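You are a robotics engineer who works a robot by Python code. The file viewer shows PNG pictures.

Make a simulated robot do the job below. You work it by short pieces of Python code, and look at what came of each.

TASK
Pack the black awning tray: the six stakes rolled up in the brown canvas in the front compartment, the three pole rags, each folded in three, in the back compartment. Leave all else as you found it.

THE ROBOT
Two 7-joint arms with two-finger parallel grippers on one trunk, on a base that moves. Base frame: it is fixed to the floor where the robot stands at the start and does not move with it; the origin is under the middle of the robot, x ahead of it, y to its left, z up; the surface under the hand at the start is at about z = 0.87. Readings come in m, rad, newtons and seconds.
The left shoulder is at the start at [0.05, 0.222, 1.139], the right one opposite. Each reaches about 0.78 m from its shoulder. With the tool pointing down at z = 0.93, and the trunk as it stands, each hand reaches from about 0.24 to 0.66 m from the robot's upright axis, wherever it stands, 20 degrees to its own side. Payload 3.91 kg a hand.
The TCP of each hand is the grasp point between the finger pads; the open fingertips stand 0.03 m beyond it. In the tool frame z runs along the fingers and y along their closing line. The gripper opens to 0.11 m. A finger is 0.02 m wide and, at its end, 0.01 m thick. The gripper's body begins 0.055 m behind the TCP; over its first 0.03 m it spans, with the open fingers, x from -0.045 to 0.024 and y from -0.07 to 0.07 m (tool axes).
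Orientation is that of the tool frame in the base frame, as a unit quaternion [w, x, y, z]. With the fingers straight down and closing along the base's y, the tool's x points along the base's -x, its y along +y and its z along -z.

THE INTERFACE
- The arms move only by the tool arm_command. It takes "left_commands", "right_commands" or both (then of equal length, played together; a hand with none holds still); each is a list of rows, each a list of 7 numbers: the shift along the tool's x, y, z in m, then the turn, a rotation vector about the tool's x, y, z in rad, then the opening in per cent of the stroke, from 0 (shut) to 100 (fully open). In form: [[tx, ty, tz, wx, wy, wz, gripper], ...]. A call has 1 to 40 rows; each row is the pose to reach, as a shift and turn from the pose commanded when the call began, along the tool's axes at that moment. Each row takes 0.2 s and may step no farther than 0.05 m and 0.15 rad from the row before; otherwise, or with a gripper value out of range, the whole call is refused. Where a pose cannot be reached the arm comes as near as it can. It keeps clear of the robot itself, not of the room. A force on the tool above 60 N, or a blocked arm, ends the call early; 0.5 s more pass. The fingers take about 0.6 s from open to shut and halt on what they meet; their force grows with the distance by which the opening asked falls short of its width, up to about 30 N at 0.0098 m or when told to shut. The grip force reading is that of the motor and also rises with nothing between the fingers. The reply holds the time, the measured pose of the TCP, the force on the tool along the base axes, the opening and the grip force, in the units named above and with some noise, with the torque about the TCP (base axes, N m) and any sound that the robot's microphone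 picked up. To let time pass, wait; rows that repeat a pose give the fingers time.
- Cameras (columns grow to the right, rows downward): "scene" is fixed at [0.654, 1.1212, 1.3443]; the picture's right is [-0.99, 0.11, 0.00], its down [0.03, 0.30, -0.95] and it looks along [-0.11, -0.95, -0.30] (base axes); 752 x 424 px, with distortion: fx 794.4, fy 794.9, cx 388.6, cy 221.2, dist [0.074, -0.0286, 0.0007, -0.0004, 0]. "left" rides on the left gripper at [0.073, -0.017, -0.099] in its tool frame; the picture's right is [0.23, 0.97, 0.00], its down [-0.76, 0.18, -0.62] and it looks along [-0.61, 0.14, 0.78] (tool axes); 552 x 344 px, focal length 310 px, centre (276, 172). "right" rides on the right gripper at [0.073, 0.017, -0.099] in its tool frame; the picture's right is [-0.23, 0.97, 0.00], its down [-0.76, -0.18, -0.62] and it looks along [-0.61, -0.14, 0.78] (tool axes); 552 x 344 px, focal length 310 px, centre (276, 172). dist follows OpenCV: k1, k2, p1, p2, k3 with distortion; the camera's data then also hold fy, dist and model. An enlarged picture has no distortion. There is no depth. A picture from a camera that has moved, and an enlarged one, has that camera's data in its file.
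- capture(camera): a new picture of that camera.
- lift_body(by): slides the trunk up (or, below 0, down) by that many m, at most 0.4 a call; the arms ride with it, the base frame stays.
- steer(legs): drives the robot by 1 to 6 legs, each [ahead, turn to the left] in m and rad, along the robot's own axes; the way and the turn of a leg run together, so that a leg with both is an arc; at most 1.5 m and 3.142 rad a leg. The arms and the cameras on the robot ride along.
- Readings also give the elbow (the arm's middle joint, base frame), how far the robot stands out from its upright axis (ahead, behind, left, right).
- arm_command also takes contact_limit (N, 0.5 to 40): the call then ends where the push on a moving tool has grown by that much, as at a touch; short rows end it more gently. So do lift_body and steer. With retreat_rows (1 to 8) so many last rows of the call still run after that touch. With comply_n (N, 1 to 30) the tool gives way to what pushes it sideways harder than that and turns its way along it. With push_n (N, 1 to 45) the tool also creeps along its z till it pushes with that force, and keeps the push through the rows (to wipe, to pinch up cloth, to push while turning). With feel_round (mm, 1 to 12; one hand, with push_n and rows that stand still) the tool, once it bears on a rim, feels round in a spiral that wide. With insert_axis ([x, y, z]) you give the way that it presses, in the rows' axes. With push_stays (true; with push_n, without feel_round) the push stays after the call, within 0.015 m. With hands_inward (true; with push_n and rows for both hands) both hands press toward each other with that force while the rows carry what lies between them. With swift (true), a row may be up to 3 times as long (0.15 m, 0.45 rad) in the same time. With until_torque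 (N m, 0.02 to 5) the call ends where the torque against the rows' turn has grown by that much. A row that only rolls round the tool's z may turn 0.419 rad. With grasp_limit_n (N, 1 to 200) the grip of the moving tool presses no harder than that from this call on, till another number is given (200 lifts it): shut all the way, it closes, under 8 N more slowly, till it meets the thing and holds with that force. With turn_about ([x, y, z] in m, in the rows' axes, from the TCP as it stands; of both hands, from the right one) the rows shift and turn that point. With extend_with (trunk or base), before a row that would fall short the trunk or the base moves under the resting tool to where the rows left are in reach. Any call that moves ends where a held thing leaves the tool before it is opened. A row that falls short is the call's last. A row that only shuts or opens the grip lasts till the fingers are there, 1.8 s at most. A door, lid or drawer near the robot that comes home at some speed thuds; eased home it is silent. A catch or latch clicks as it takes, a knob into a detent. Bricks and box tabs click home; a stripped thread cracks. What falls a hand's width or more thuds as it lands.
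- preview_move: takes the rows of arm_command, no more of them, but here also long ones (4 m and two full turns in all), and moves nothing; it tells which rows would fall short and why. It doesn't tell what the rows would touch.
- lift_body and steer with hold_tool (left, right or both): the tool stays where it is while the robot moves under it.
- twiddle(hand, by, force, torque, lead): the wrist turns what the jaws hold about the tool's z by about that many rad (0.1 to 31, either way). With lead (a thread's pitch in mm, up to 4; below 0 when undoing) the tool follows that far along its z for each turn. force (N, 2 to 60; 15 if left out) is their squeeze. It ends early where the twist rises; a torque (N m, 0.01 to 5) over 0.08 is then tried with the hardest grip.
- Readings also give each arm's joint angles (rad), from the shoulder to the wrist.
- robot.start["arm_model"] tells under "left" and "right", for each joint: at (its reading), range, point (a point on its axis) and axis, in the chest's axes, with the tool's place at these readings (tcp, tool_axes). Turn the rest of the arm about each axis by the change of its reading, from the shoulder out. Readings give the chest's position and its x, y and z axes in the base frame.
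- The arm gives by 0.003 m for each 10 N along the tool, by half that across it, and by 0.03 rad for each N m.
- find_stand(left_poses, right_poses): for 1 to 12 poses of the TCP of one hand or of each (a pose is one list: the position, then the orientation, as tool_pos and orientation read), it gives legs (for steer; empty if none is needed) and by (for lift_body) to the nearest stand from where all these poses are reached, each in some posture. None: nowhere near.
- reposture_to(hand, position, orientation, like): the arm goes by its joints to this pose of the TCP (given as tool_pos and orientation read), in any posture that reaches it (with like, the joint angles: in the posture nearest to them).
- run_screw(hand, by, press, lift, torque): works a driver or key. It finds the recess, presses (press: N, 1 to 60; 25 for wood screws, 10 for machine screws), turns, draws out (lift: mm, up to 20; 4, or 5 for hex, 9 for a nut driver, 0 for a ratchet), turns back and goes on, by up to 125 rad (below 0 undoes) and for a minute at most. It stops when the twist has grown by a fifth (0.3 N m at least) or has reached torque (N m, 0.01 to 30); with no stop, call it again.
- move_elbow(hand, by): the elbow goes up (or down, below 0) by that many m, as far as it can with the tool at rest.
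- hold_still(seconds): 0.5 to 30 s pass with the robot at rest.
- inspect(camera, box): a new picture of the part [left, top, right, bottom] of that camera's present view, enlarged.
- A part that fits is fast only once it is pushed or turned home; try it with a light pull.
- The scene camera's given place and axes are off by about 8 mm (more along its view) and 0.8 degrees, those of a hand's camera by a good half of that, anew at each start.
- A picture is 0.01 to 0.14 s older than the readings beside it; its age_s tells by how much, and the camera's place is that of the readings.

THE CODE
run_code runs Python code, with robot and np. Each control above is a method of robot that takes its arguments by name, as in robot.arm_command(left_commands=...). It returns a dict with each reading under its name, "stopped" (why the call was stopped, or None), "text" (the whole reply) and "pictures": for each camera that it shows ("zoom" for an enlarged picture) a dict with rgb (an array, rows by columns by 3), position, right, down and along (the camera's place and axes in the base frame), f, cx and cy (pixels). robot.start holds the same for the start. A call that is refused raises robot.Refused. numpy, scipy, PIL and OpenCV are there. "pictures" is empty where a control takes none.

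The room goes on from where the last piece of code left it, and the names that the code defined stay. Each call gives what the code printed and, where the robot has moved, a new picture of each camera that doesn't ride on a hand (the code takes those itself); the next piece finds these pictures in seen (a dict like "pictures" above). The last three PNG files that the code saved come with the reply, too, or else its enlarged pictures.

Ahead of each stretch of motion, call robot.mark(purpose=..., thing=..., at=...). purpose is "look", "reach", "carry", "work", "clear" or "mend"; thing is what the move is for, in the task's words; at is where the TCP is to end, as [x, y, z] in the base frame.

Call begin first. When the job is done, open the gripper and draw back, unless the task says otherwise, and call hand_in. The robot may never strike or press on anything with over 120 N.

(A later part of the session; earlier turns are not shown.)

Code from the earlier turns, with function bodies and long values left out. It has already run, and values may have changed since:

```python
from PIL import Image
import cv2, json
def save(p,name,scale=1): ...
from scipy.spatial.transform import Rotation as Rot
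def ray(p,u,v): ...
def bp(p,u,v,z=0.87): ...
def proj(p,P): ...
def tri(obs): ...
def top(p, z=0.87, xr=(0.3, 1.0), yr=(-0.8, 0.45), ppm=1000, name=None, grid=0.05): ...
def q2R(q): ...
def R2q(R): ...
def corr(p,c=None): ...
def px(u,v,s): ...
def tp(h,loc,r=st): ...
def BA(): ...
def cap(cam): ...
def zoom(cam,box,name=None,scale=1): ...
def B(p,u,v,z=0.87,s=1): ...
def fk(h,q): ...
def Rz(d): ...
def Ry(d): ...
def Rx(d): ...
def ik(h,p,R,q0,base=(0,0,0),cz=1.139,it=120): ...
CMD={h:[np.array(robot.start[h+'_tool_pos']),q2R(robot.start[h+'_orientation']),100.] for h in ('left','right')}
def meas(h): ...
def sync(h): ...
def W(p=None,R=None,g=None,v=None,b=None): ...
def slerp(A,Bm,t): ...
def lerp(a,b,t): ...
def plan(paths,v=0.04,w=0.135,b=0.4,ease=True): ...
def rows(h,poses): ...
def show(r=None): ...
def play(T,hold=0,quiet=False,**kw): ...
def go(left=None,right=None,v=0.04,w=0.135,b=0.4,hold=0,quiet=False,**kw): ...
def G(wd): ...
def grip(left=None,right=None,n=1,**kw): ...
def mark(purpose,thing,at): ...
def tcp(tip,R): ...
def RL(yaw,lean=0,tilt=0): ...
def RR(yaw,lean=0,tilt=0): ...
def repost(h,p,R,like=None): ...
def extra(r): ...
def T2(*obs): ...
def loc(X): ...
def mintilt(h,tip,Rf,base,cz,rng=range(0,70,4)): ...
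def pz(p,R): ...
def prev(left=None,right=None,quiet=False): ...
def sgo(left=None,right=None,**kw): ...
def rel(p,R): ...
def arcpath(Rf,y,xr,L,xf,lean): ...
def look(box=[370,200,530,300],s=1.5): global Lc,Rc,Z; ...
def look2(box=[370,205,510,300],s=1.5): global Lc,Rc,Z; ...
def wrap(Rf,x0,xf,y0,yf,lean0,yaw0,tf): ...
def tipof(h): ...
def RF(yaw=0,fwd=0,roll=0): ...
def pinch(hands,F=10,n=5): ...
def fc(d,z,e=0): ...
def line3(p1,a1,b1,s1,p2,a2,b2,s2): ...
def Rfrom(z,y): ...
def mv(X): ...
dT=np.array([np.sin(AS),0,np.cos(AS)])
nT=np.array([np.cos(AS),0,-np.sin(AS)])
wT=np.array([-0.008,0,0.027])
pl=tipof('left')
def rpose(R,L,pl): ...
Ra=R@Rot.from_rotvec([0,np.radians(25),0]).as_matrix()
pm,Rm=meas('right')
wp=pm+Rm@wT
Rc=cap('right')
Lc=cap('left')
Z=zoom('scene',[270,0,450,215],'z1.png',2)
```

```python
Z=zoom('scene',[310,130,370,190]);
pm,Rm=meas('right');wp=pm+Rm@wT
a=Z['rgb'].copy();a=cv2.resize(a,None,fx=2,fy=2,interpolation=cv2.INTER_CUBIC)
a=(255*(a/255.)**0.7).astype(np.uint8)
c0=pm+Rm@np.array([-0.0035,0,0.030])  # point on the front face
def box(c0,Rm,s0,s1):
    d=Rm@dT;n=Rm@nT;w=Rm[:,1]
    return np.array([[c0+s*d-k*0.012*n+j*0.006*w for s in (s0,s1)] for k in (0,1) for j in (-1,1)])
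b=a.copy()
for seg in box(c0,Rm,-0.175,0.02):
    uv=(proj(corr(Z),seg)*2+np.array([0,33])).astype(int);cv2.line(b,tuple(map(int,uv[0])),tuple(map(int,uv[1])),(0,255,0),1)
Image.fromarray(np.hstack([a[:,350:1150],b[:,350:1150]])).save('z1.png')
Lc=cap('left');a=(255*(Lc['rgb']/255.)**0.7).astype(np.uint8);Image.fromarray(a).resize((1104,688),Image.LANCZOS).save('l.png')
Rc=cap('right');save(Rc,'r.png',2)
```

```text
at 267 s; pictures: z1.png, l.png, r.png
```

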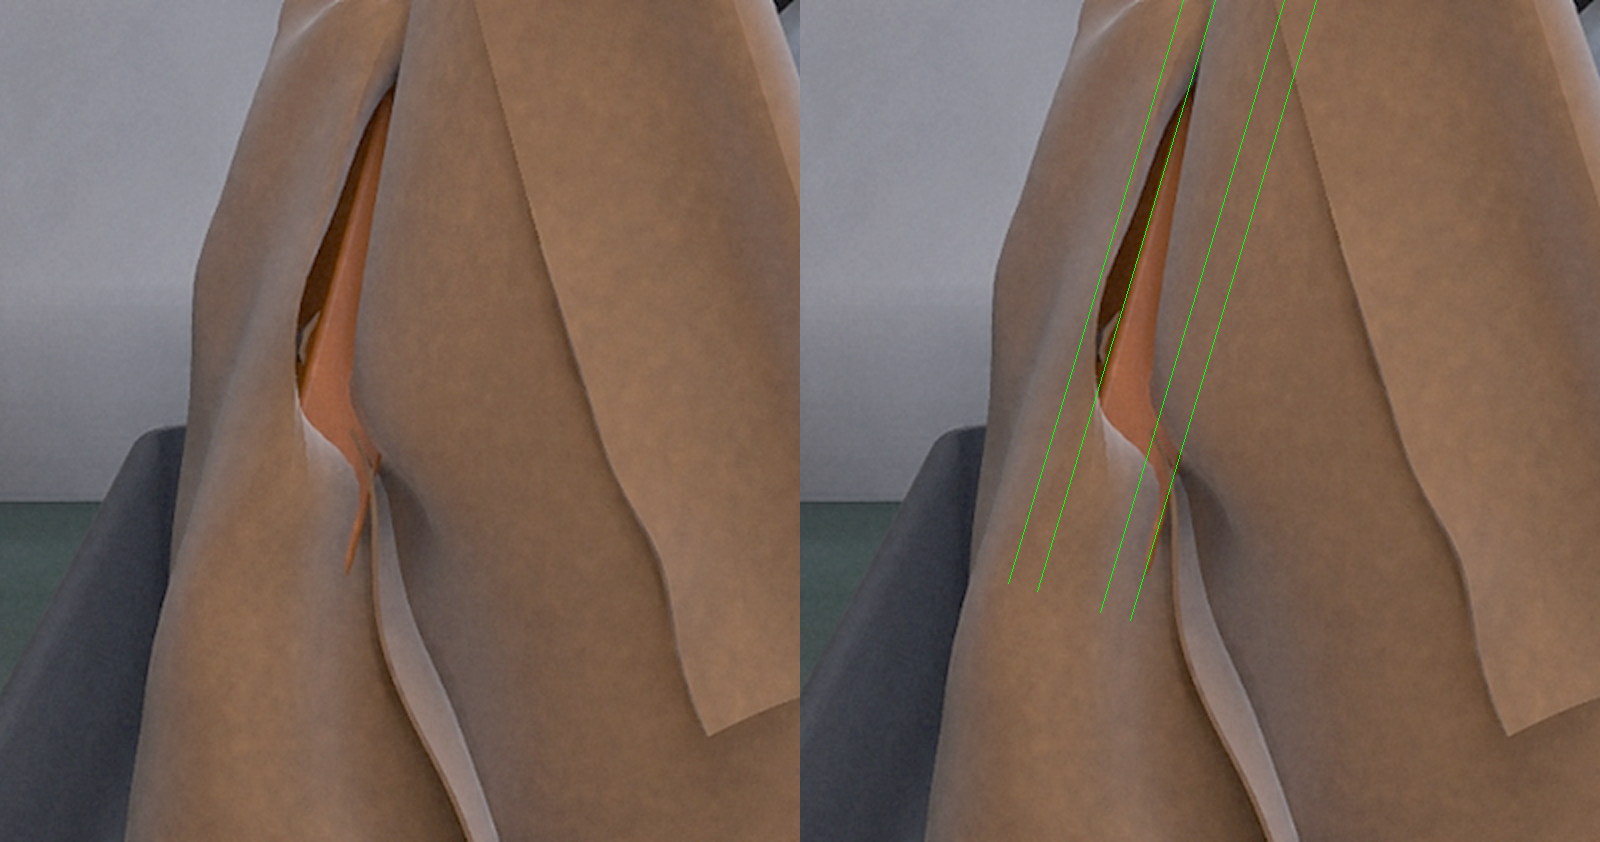

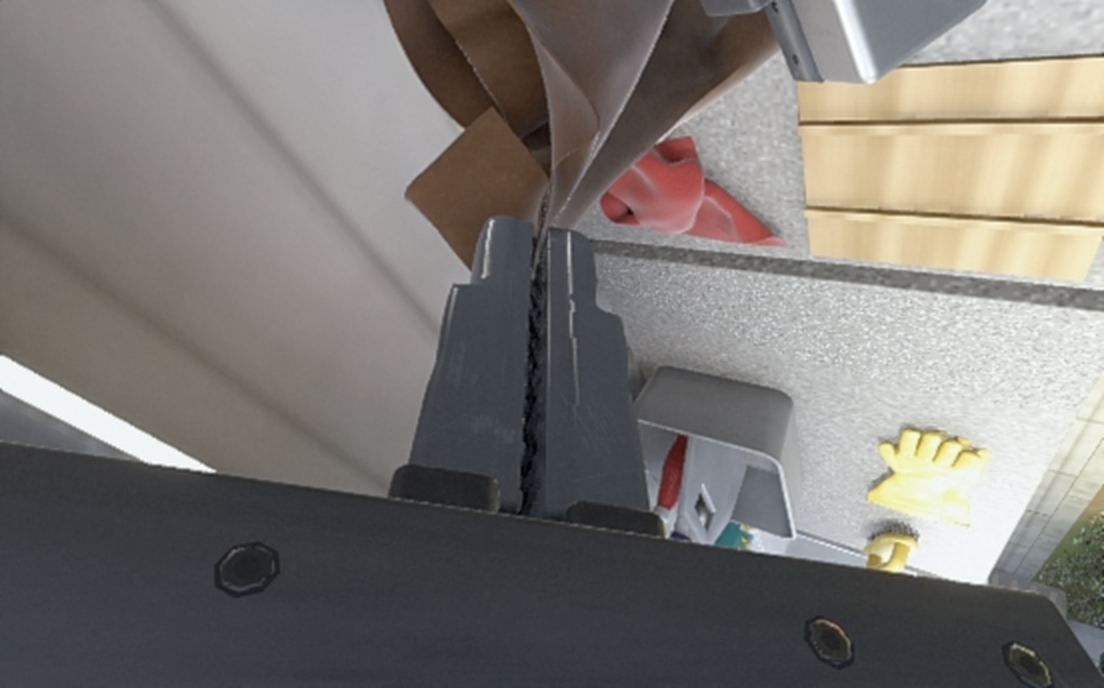

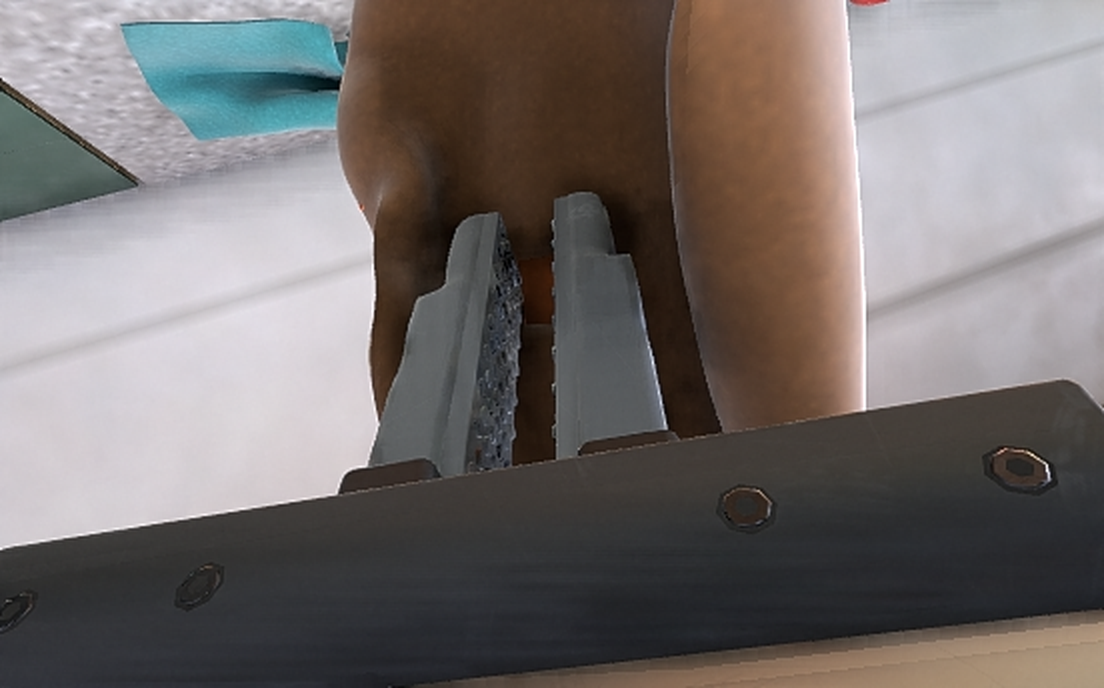

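```python
V0=rpose(Ra,0.224,pl)+Ra@wT
Rb=Ra@Rot.from_rotvec([0,np.radians(18),0]).as_matrix()
V1=rpose(Ra,0.215,pl)+Ra@wT
mark('mend','stake caught in the canvas',V1-Rb@wT)
sgo(right=[W(V0-Ra@wT,Ra,0),W(V1-Rb@wT,Rb,0)],v=0.008,w=0.04,contact_limit=12)
Rc=cap('right');Lc=cap('left');Image.fromarray(np.hstack([Lc['rgb'],Rc['rgb']])).resize((1656,516),Image.LANCZOS).save('lr.png')
Z=zoom('scene',[270,0,450,215],'z1.png',2)
pm,Rm=meas('right');wp=pm+Rm@wT
for s in (-0.172,-0.1,-0.05,0,0.025): print(s,np.round(wp+s*Rm@dT,3),np.round(proj(corr(Z),wp+s*Rm@dT)*2),np.round(proj(corr(Lc),wp+s*Rm@dT)*1.5))
```

```text
l [ 0.538  -0.2259  1.2993] z [ 0.54  0.19 -0.82] err 0.0009 0.007 F [-4.2, 3.6, -7.4] w 0.0018 gf 29.5 q [2.3, 0.2, -1.7, 1.0, 1.6, -1.8, 1.8]
r [ 0.5852 -0.1974  1.085 ] z [ 0.5   0.27 -0.83] err 0.0016 0.004 F [-0.5, -1.4, 1.8] w 0.0107 gf 26.9 q [1.5, -0.2, -1.1, 1.0, 1.0, -1.4, 0.7]
-0.172 [ 0.605 -0.216  1.237] [664. 163.] [347. 122.]
-0.1 [ 0.605 -0.204  1.166] [668. 338.] [431.  38.]
-0.05 [ 0.605 -0.197  1.116] [670. 458.] [476.  -6.]
0 [ 0.605 -0.189  1.067] [673. 577.] [511. -41.]
0.025 [ 0.605 -0.185  1.042] [674. 636.] [527. -57.]
at 272 s; pictures: scene, lr.png, z1.png
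```

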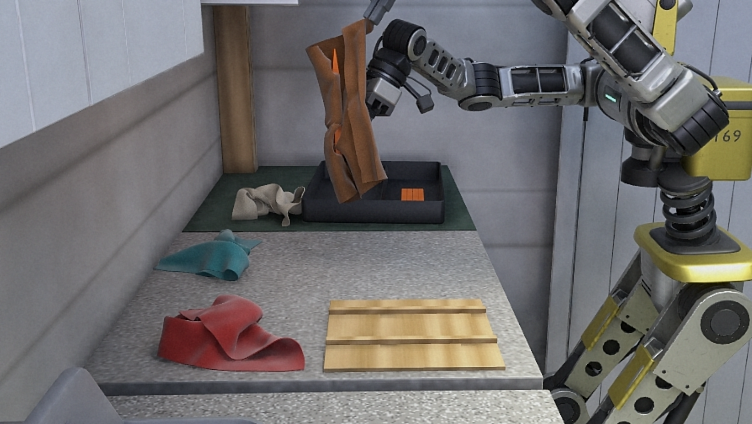

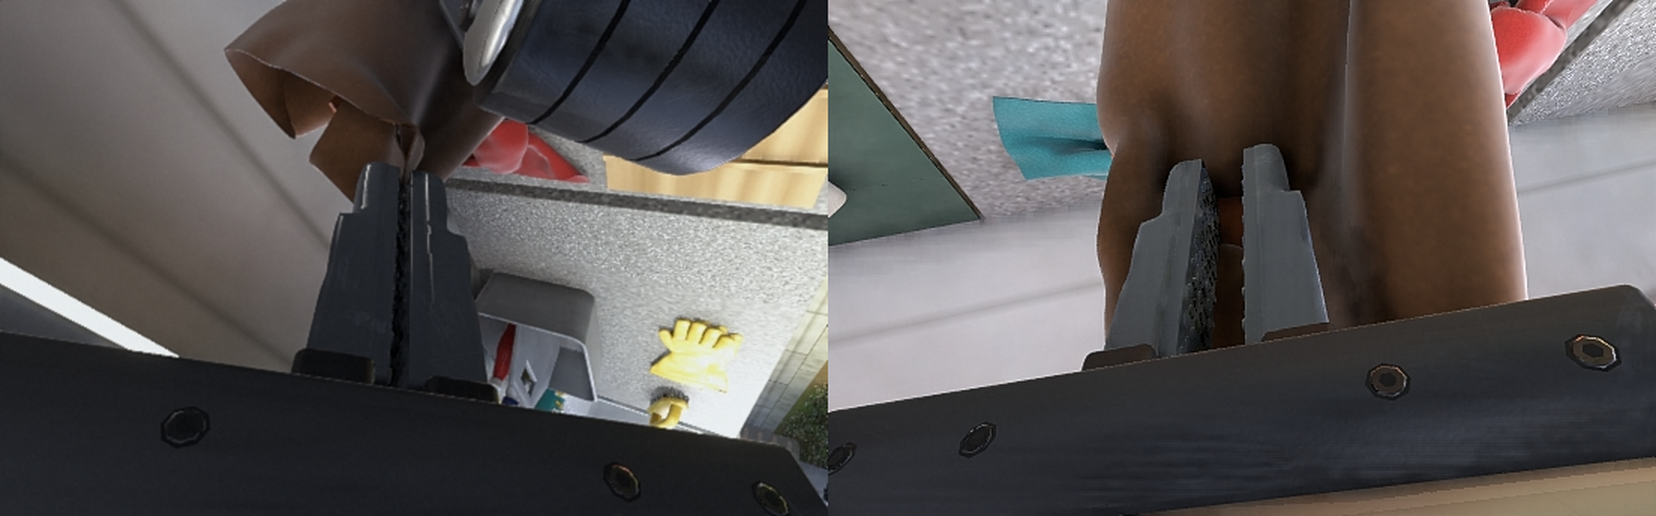

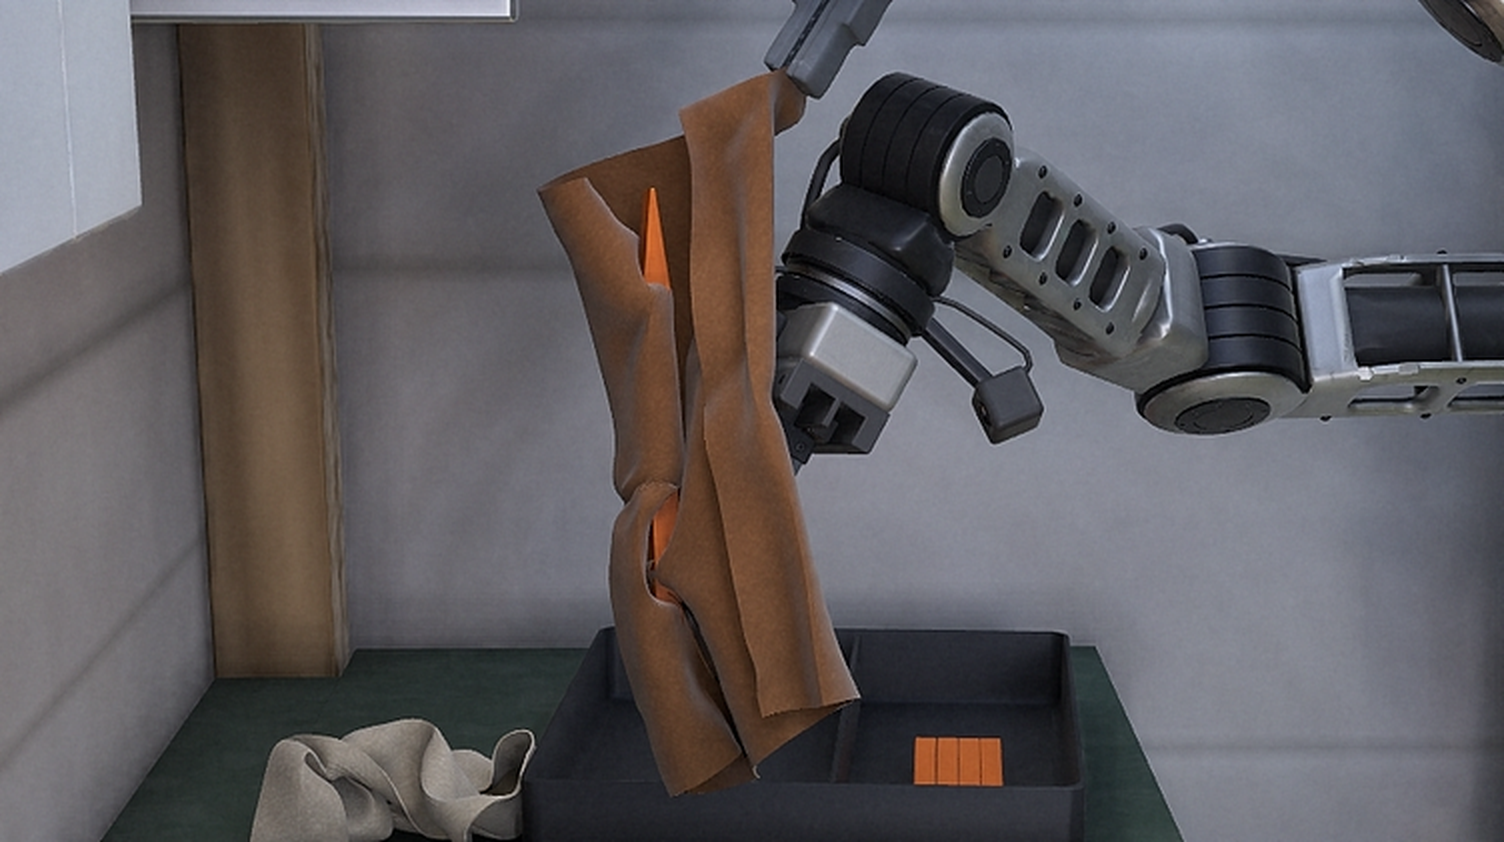

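```python
Za=zoom('scene',[290,30,390,120]);Zb=zoom('scene',[290,110,390,205])
def gam(p,g=0.7,s=2): return cv2.resize((255*(p['rgb']/255.)**g).astype(np.uint8),None,fx=s,fy=s,interpolation=cv2.INTER_CUBIC)
Image.fromarray(np.hstack([gam(Za)[:,350:1150],gam(Zb)[:,350:1150]])).save('z1.png')
Lz=zoom('left',[130,0,350,140]);Image.fromarray(gam(Lz)).save('l.png')
Rc=cap('right');Image.fromarray(gam(Rc,0.8)).save('r.png')
```

```text
at 272 s; pictures: z1.png, l.png, r.png
```

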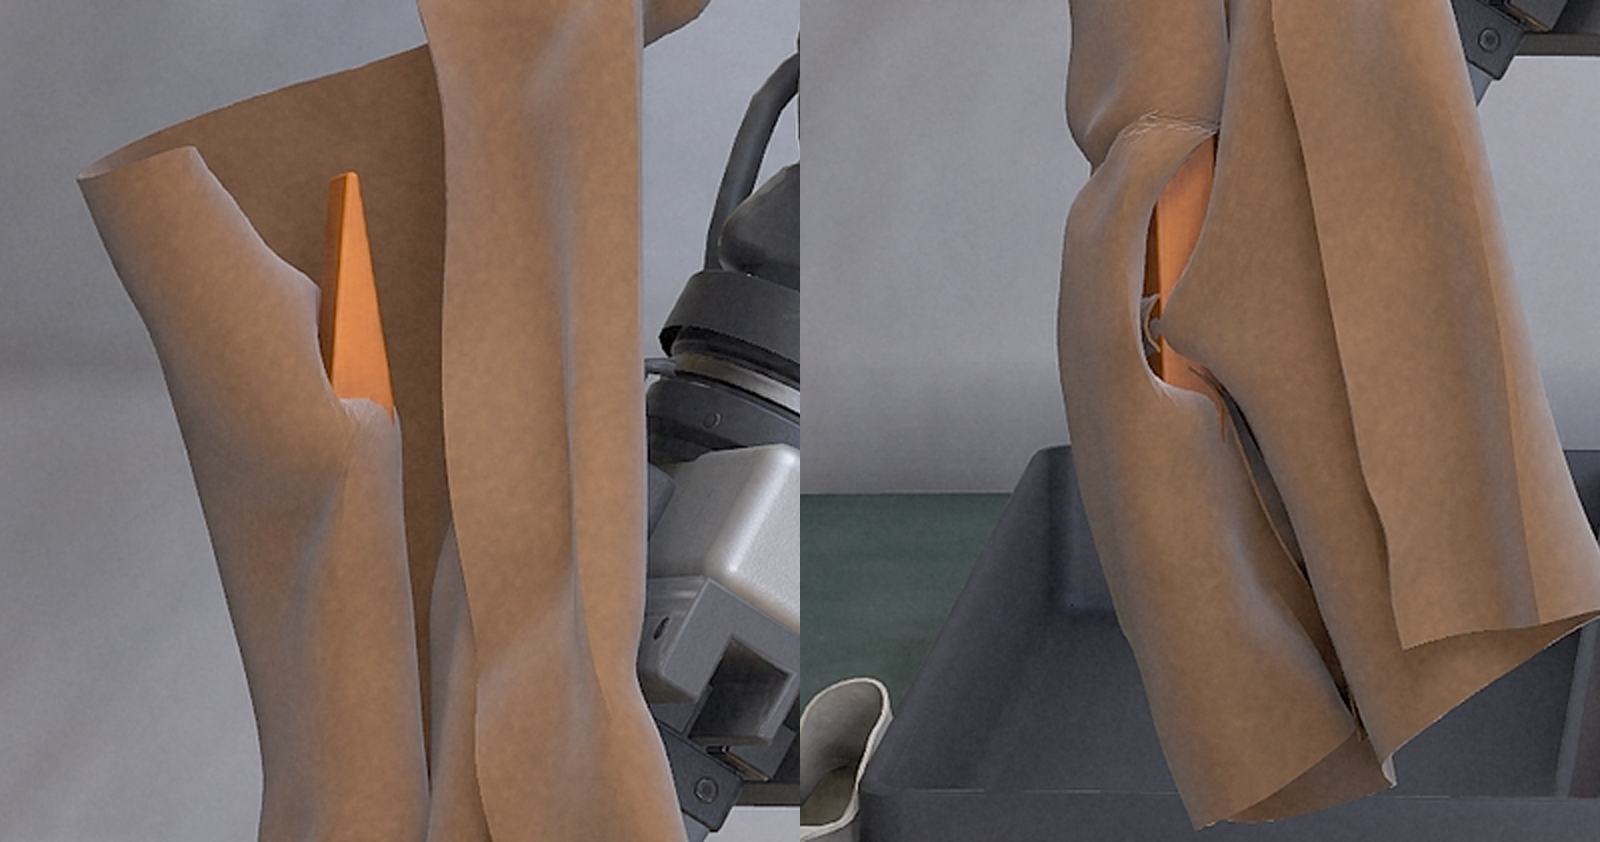

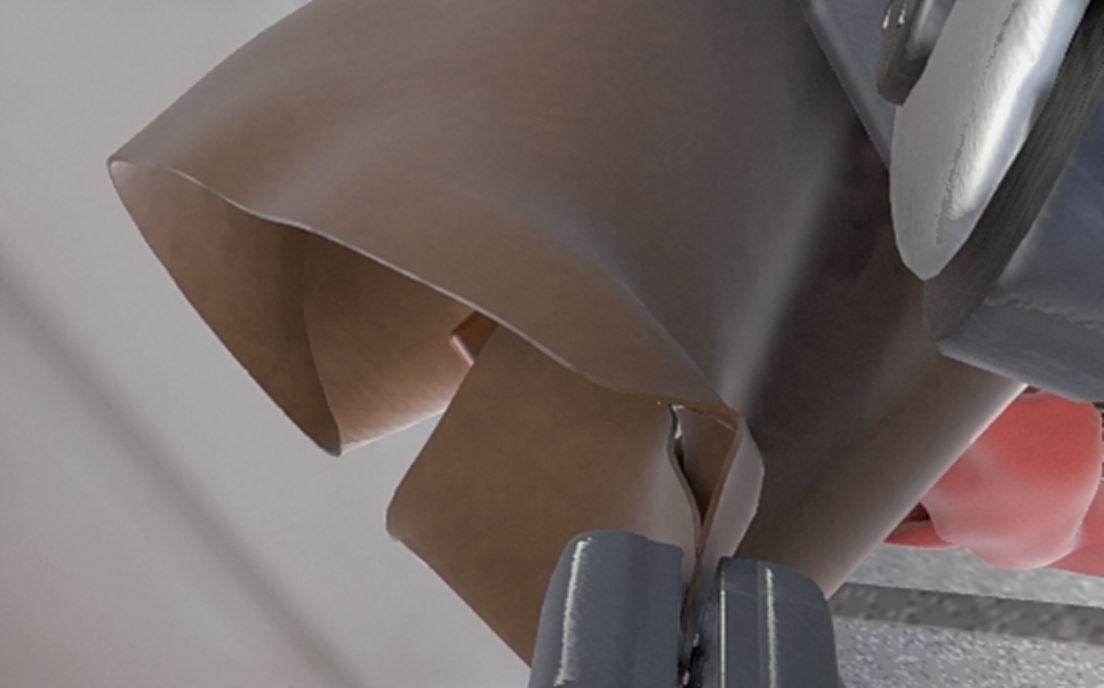

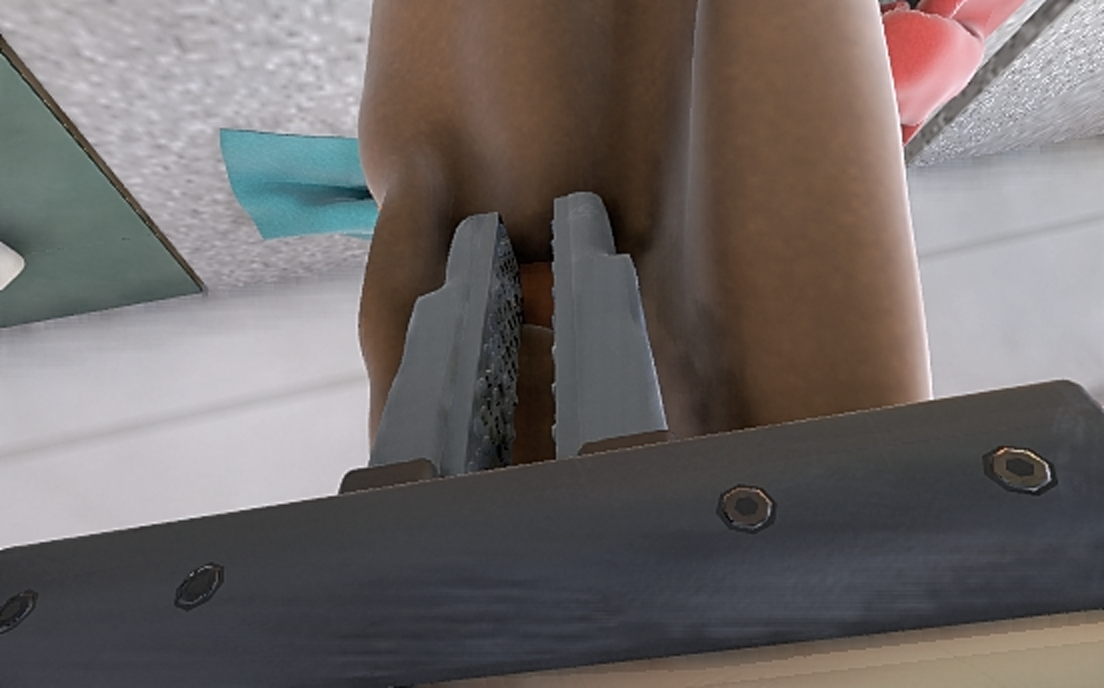

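```python
Rl=CMD['left'][1]
plN=pl+np.array([0.025,0.04,-0.112])
Rc2=Ra@Rot.from_rotvec([0,np.radians(4),0]).as_matrix()
V2=plN+np.array([0.045,0.03,-0.178])
Vm=(pl+plN)/2+np.array([0.05,0.03,-0.188])
mark('mend','canvas with two caught stakes',V2-Rc2@wT)
sgo(left=[W(tcp((pl+plN)/2,Rl),Rl,0),W(tcp(plN,Rl),Rl,0)],right=[W(Vm-Rc2@wT,Rc2,0),W(V2-Rc2@wT,Rc2,0)],v=0.018,w=0.08)
Z=zoom('scene',[250,40,450,270],'z1.png',2)
```

```text
l [ 0.5643 -0.1857  1.1876] z [ 0.54  0.19 -0.82] err 0.0005 0.003 F [-3.0, 1.4, 0.3] w 0.0018 gf 30.1 q [2.2, 0.4, -1.8, 1.4, 1.5, -1.6, 2.0]
r [ 0.6003 -0.1579  0.996 ] z [ 0.68  0.29 -0.67] err 0.0016 0.007 F [0.1, -1.9, 0.9] w 0.0107 gf 27.0 q [1.3, -0.2, -1.2, 1.1, 0.6, -1.1, 0.9]
at 274 s; pictures: scene, z1.png
```

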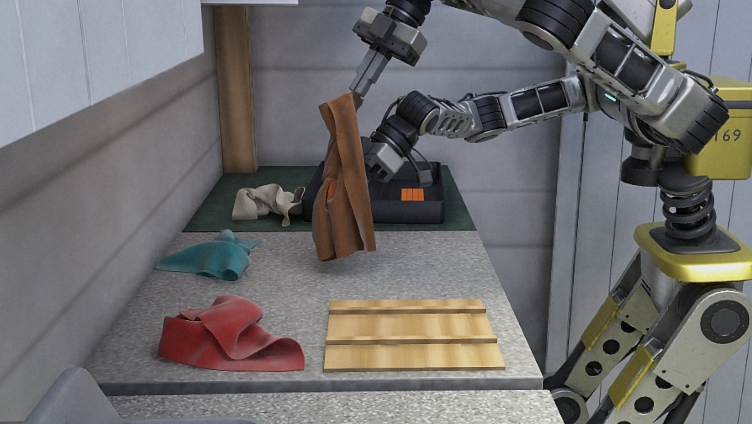

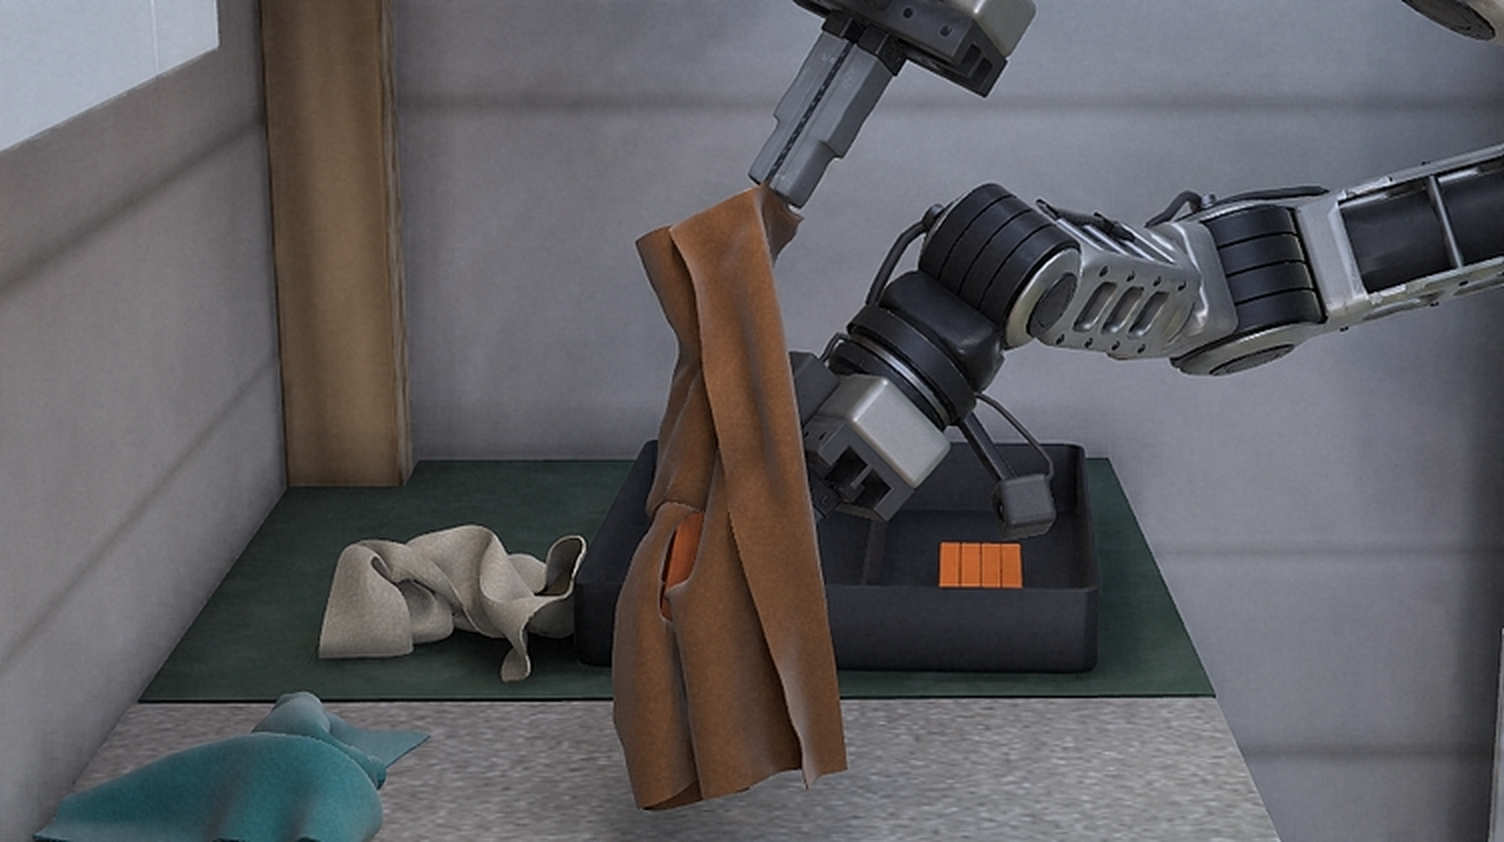

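```python
p0=CMD['right'][0].copy();R0=CMD['right'][1]
Rn=RF(25,30,0)
mark('clear','stake caught in the canvas',[0.49,-0.32,1.05])
grip(right=G(0.024),quiet=True)
sgo(right=[W(p0-0.025*R0[:,2]+0.012*(R0@nT),R0,G(0.024),v=0.015),W([0.53,-0.235,1.03],slerp(R0,Rn,0.3),G(0.03)),W([0.49,-0.32,1.05],Rn,G(0.03))],v=0.03)
Z=zoom('scene',[250,40,450,270],'z1.png',2)
Rc=cap('right');Lc=cap('left');Image.fromarray(np.hstack([Lc['rgb'],Rc['rgb']])).resize((1656,516),Image.LANCZOS).save('lr.png')
```

```text
l [ 0.5642 -0.186   1.1878] z [ 0.54  0.2  -0.82] err 0.0004 0.005 F [-2.4, 0.9, 0.2] w 0.0018 gf 30.5 q [2.2, 0.4, -1.8, 1.4, 1.5, -1.6, 2.0]
r [ 0.4894 -0.3201  1.0496] z [ 0.45  0.21 -0.87] err 0.0007 0.005 F [-0.6, -0.5, 1.5] w 0.0297 gf 0.0 q [1.4, 0.3, -1.1, 1.7, 1.1, -1.6, 0.7]
at 282 s; pictures: scene, z1.png, lr.png
```

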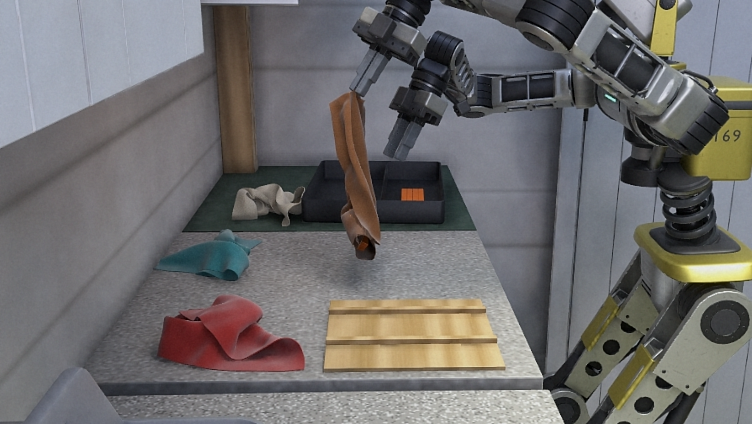

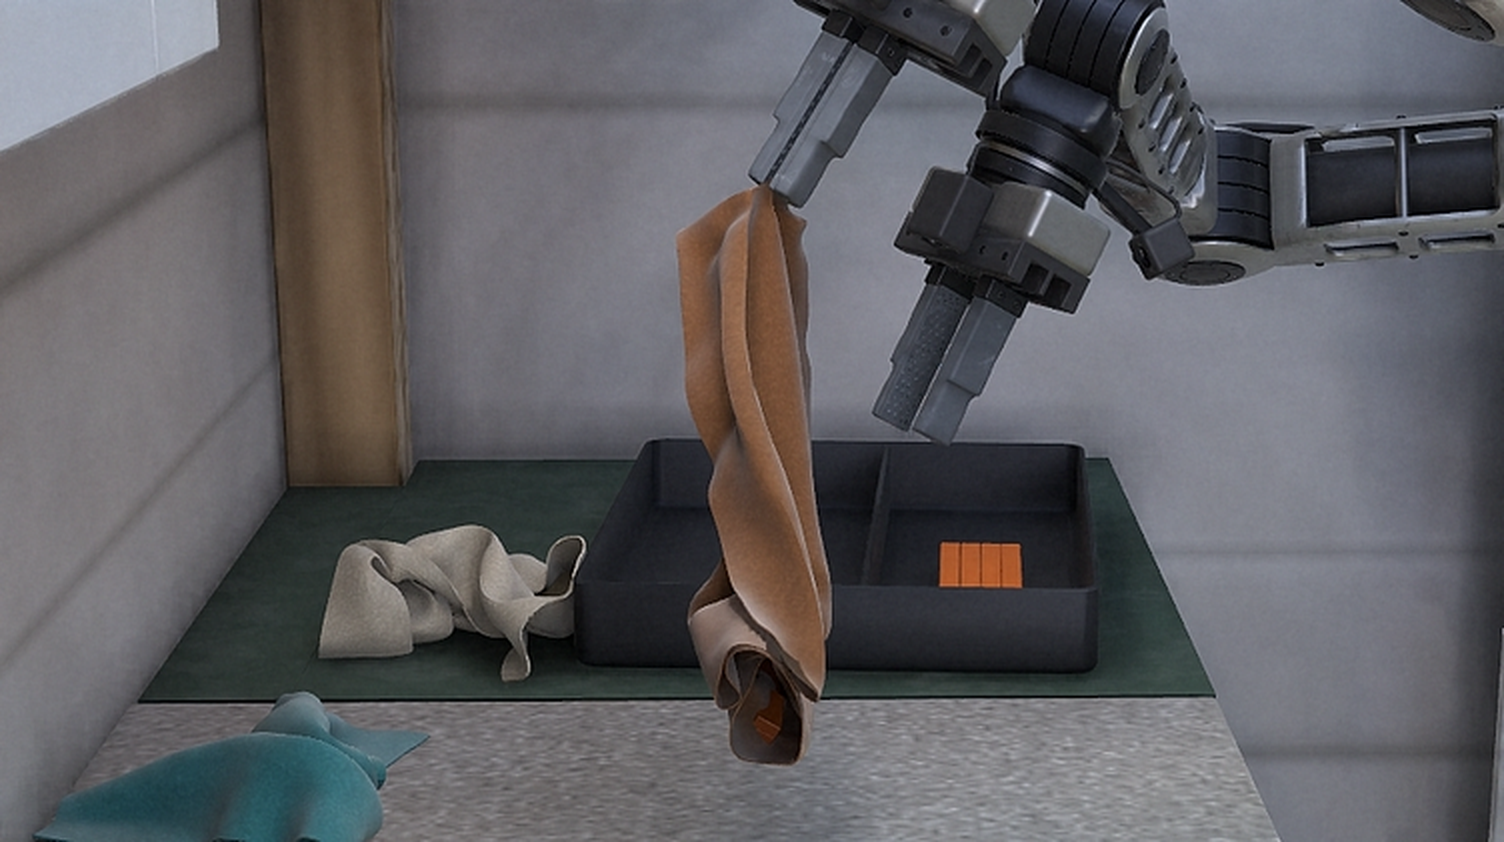

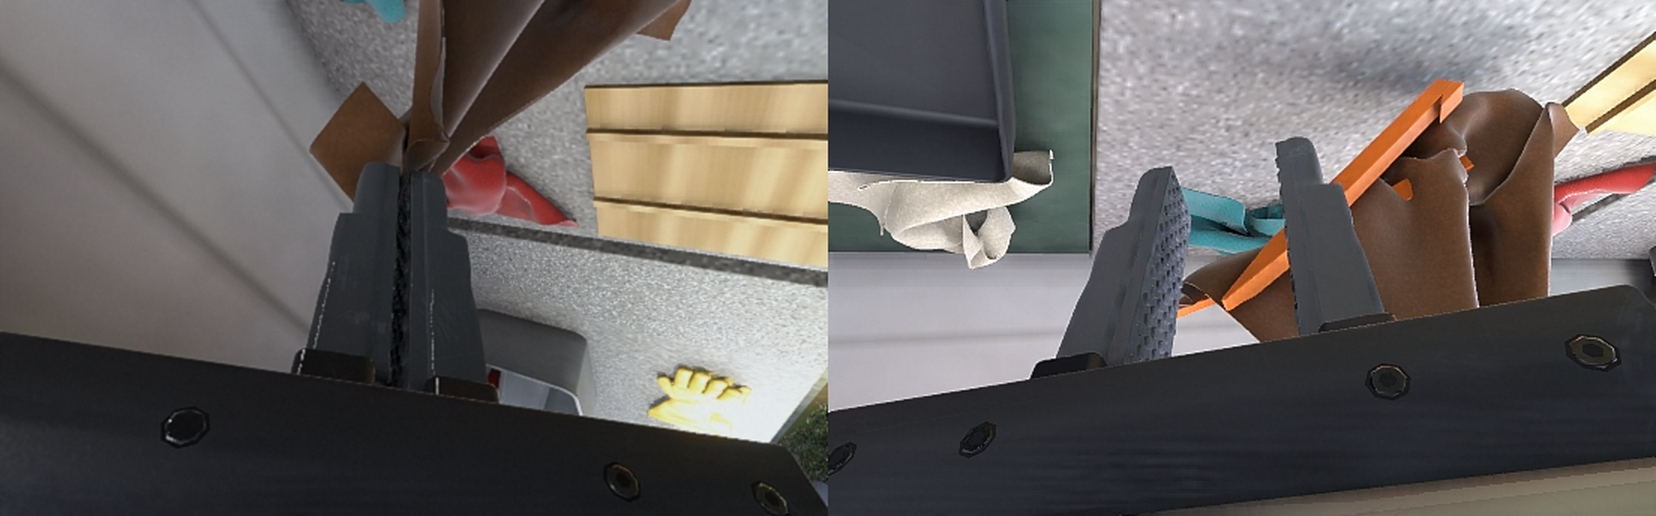

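```python
Zr=zoom('right',[210,20,510,230]);Image.fromarray(gam(Zr,0.8,2.6)).save('zr.png')
Z=zoom('scene',[320,190,410,290]);Image.fromarray(gam(Z,0.7,2)).save('z1.png')
Rc=cap('right');Image.fromarray(gam(Rc,0.8)).save('r.png')
```

```text
at 289 s; pictures: zr.png, z1.png, r.png
```

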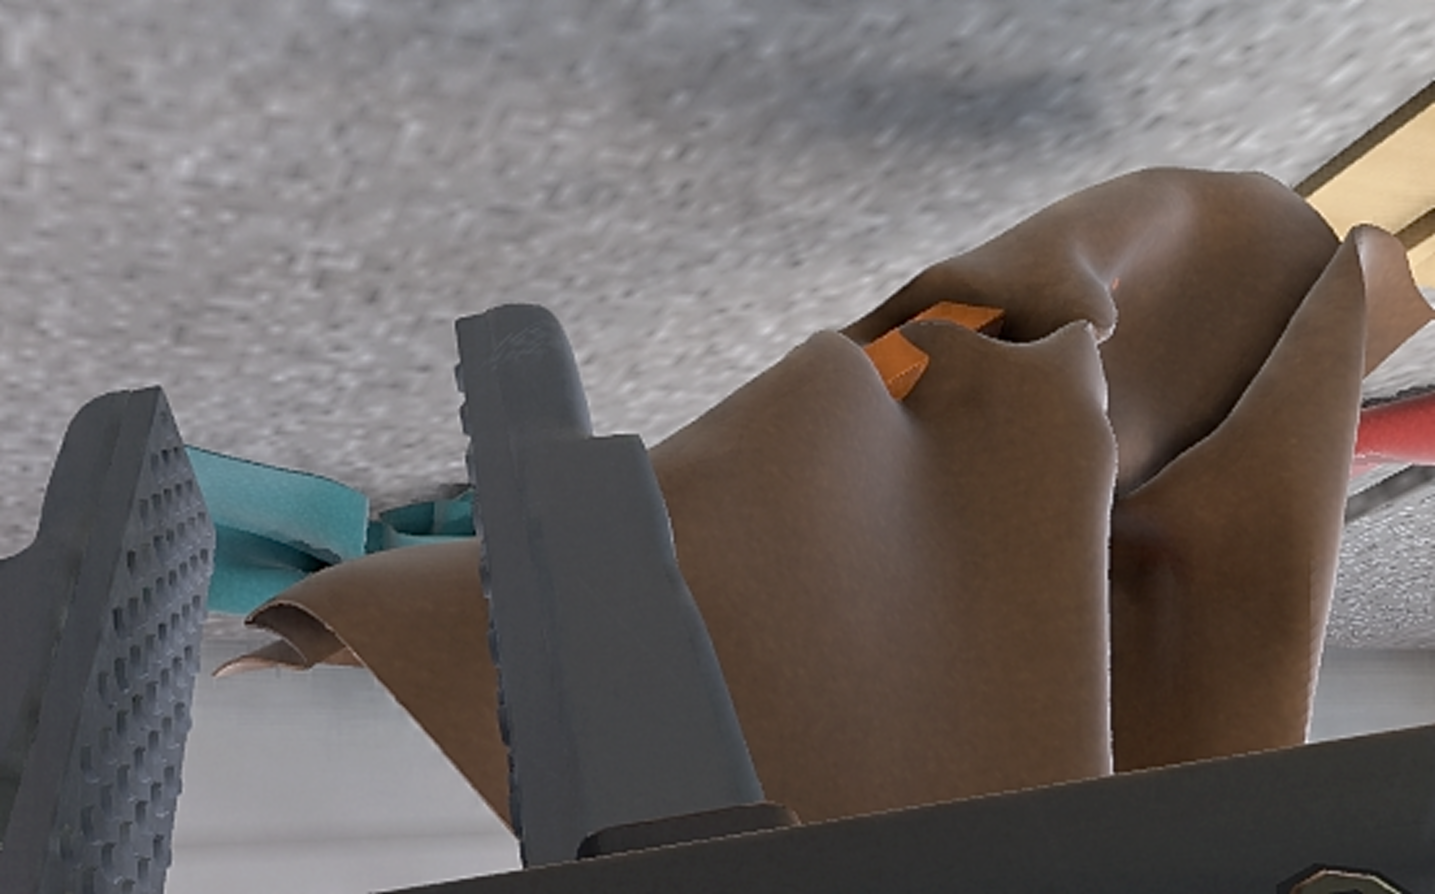

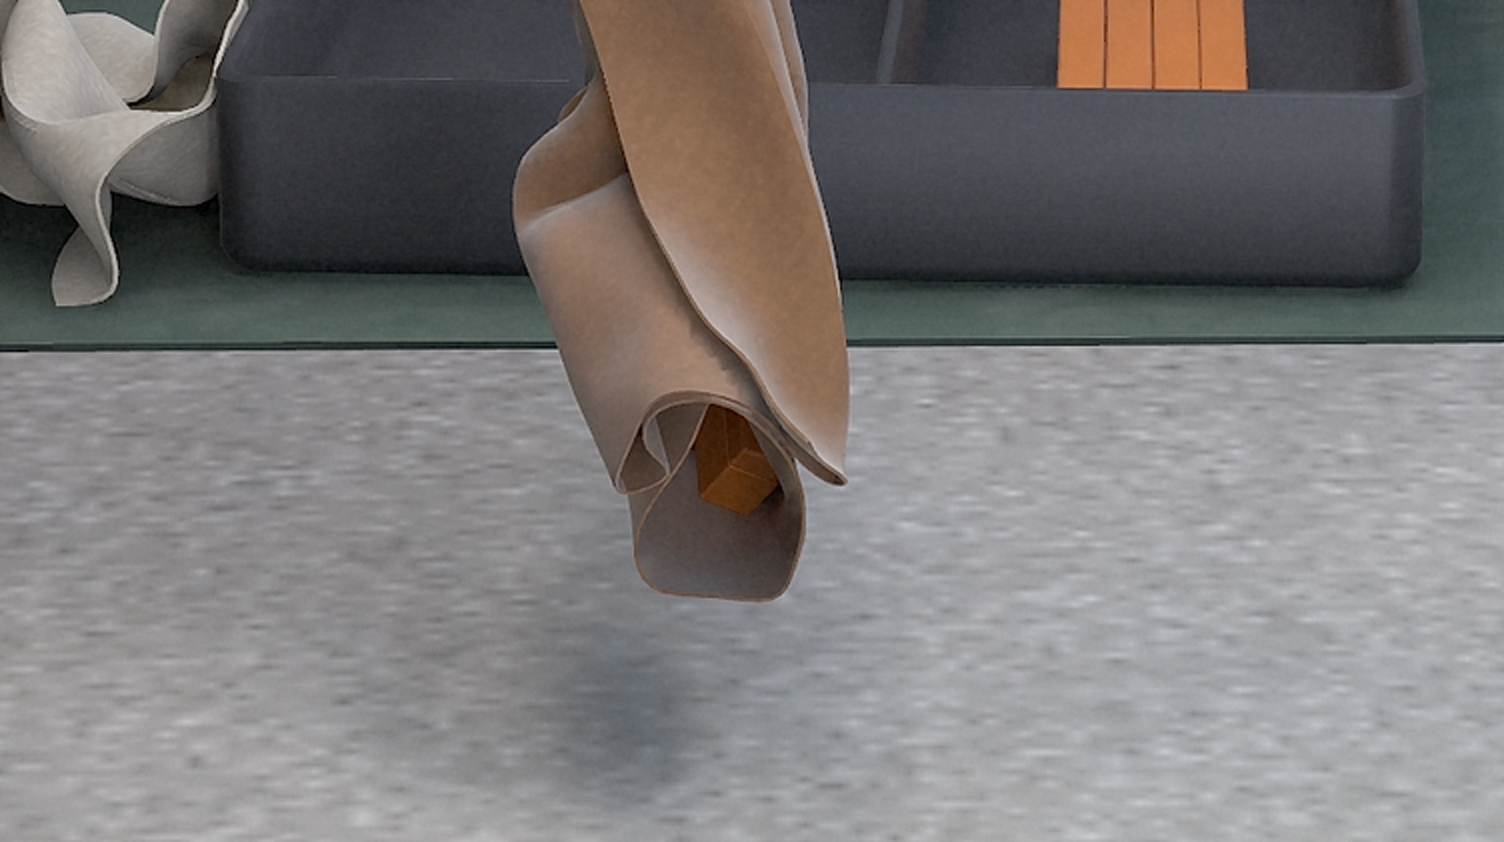

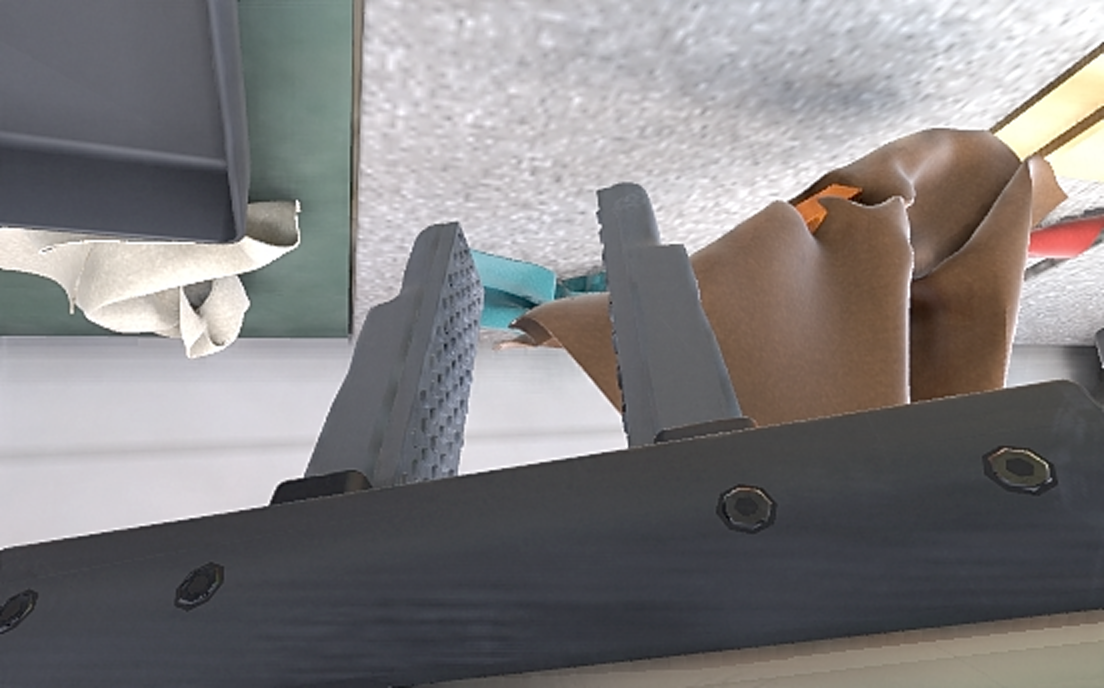

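```python
import time
time.sleep(3)
Rc=cap('right');Image.fromarray(gam(Rc,0.8)).save('r.png')
Lc=cap('left');Image.fromarray(gam(Lc,0.8)).save('l.png')
Z=zoom('scene',[260,80,460,280]);Image.fromarray(gam(Z,0.7,2)).save('z1.png')
```

```text
at 293 s; pictures: r.png, l.png, z1.png
```

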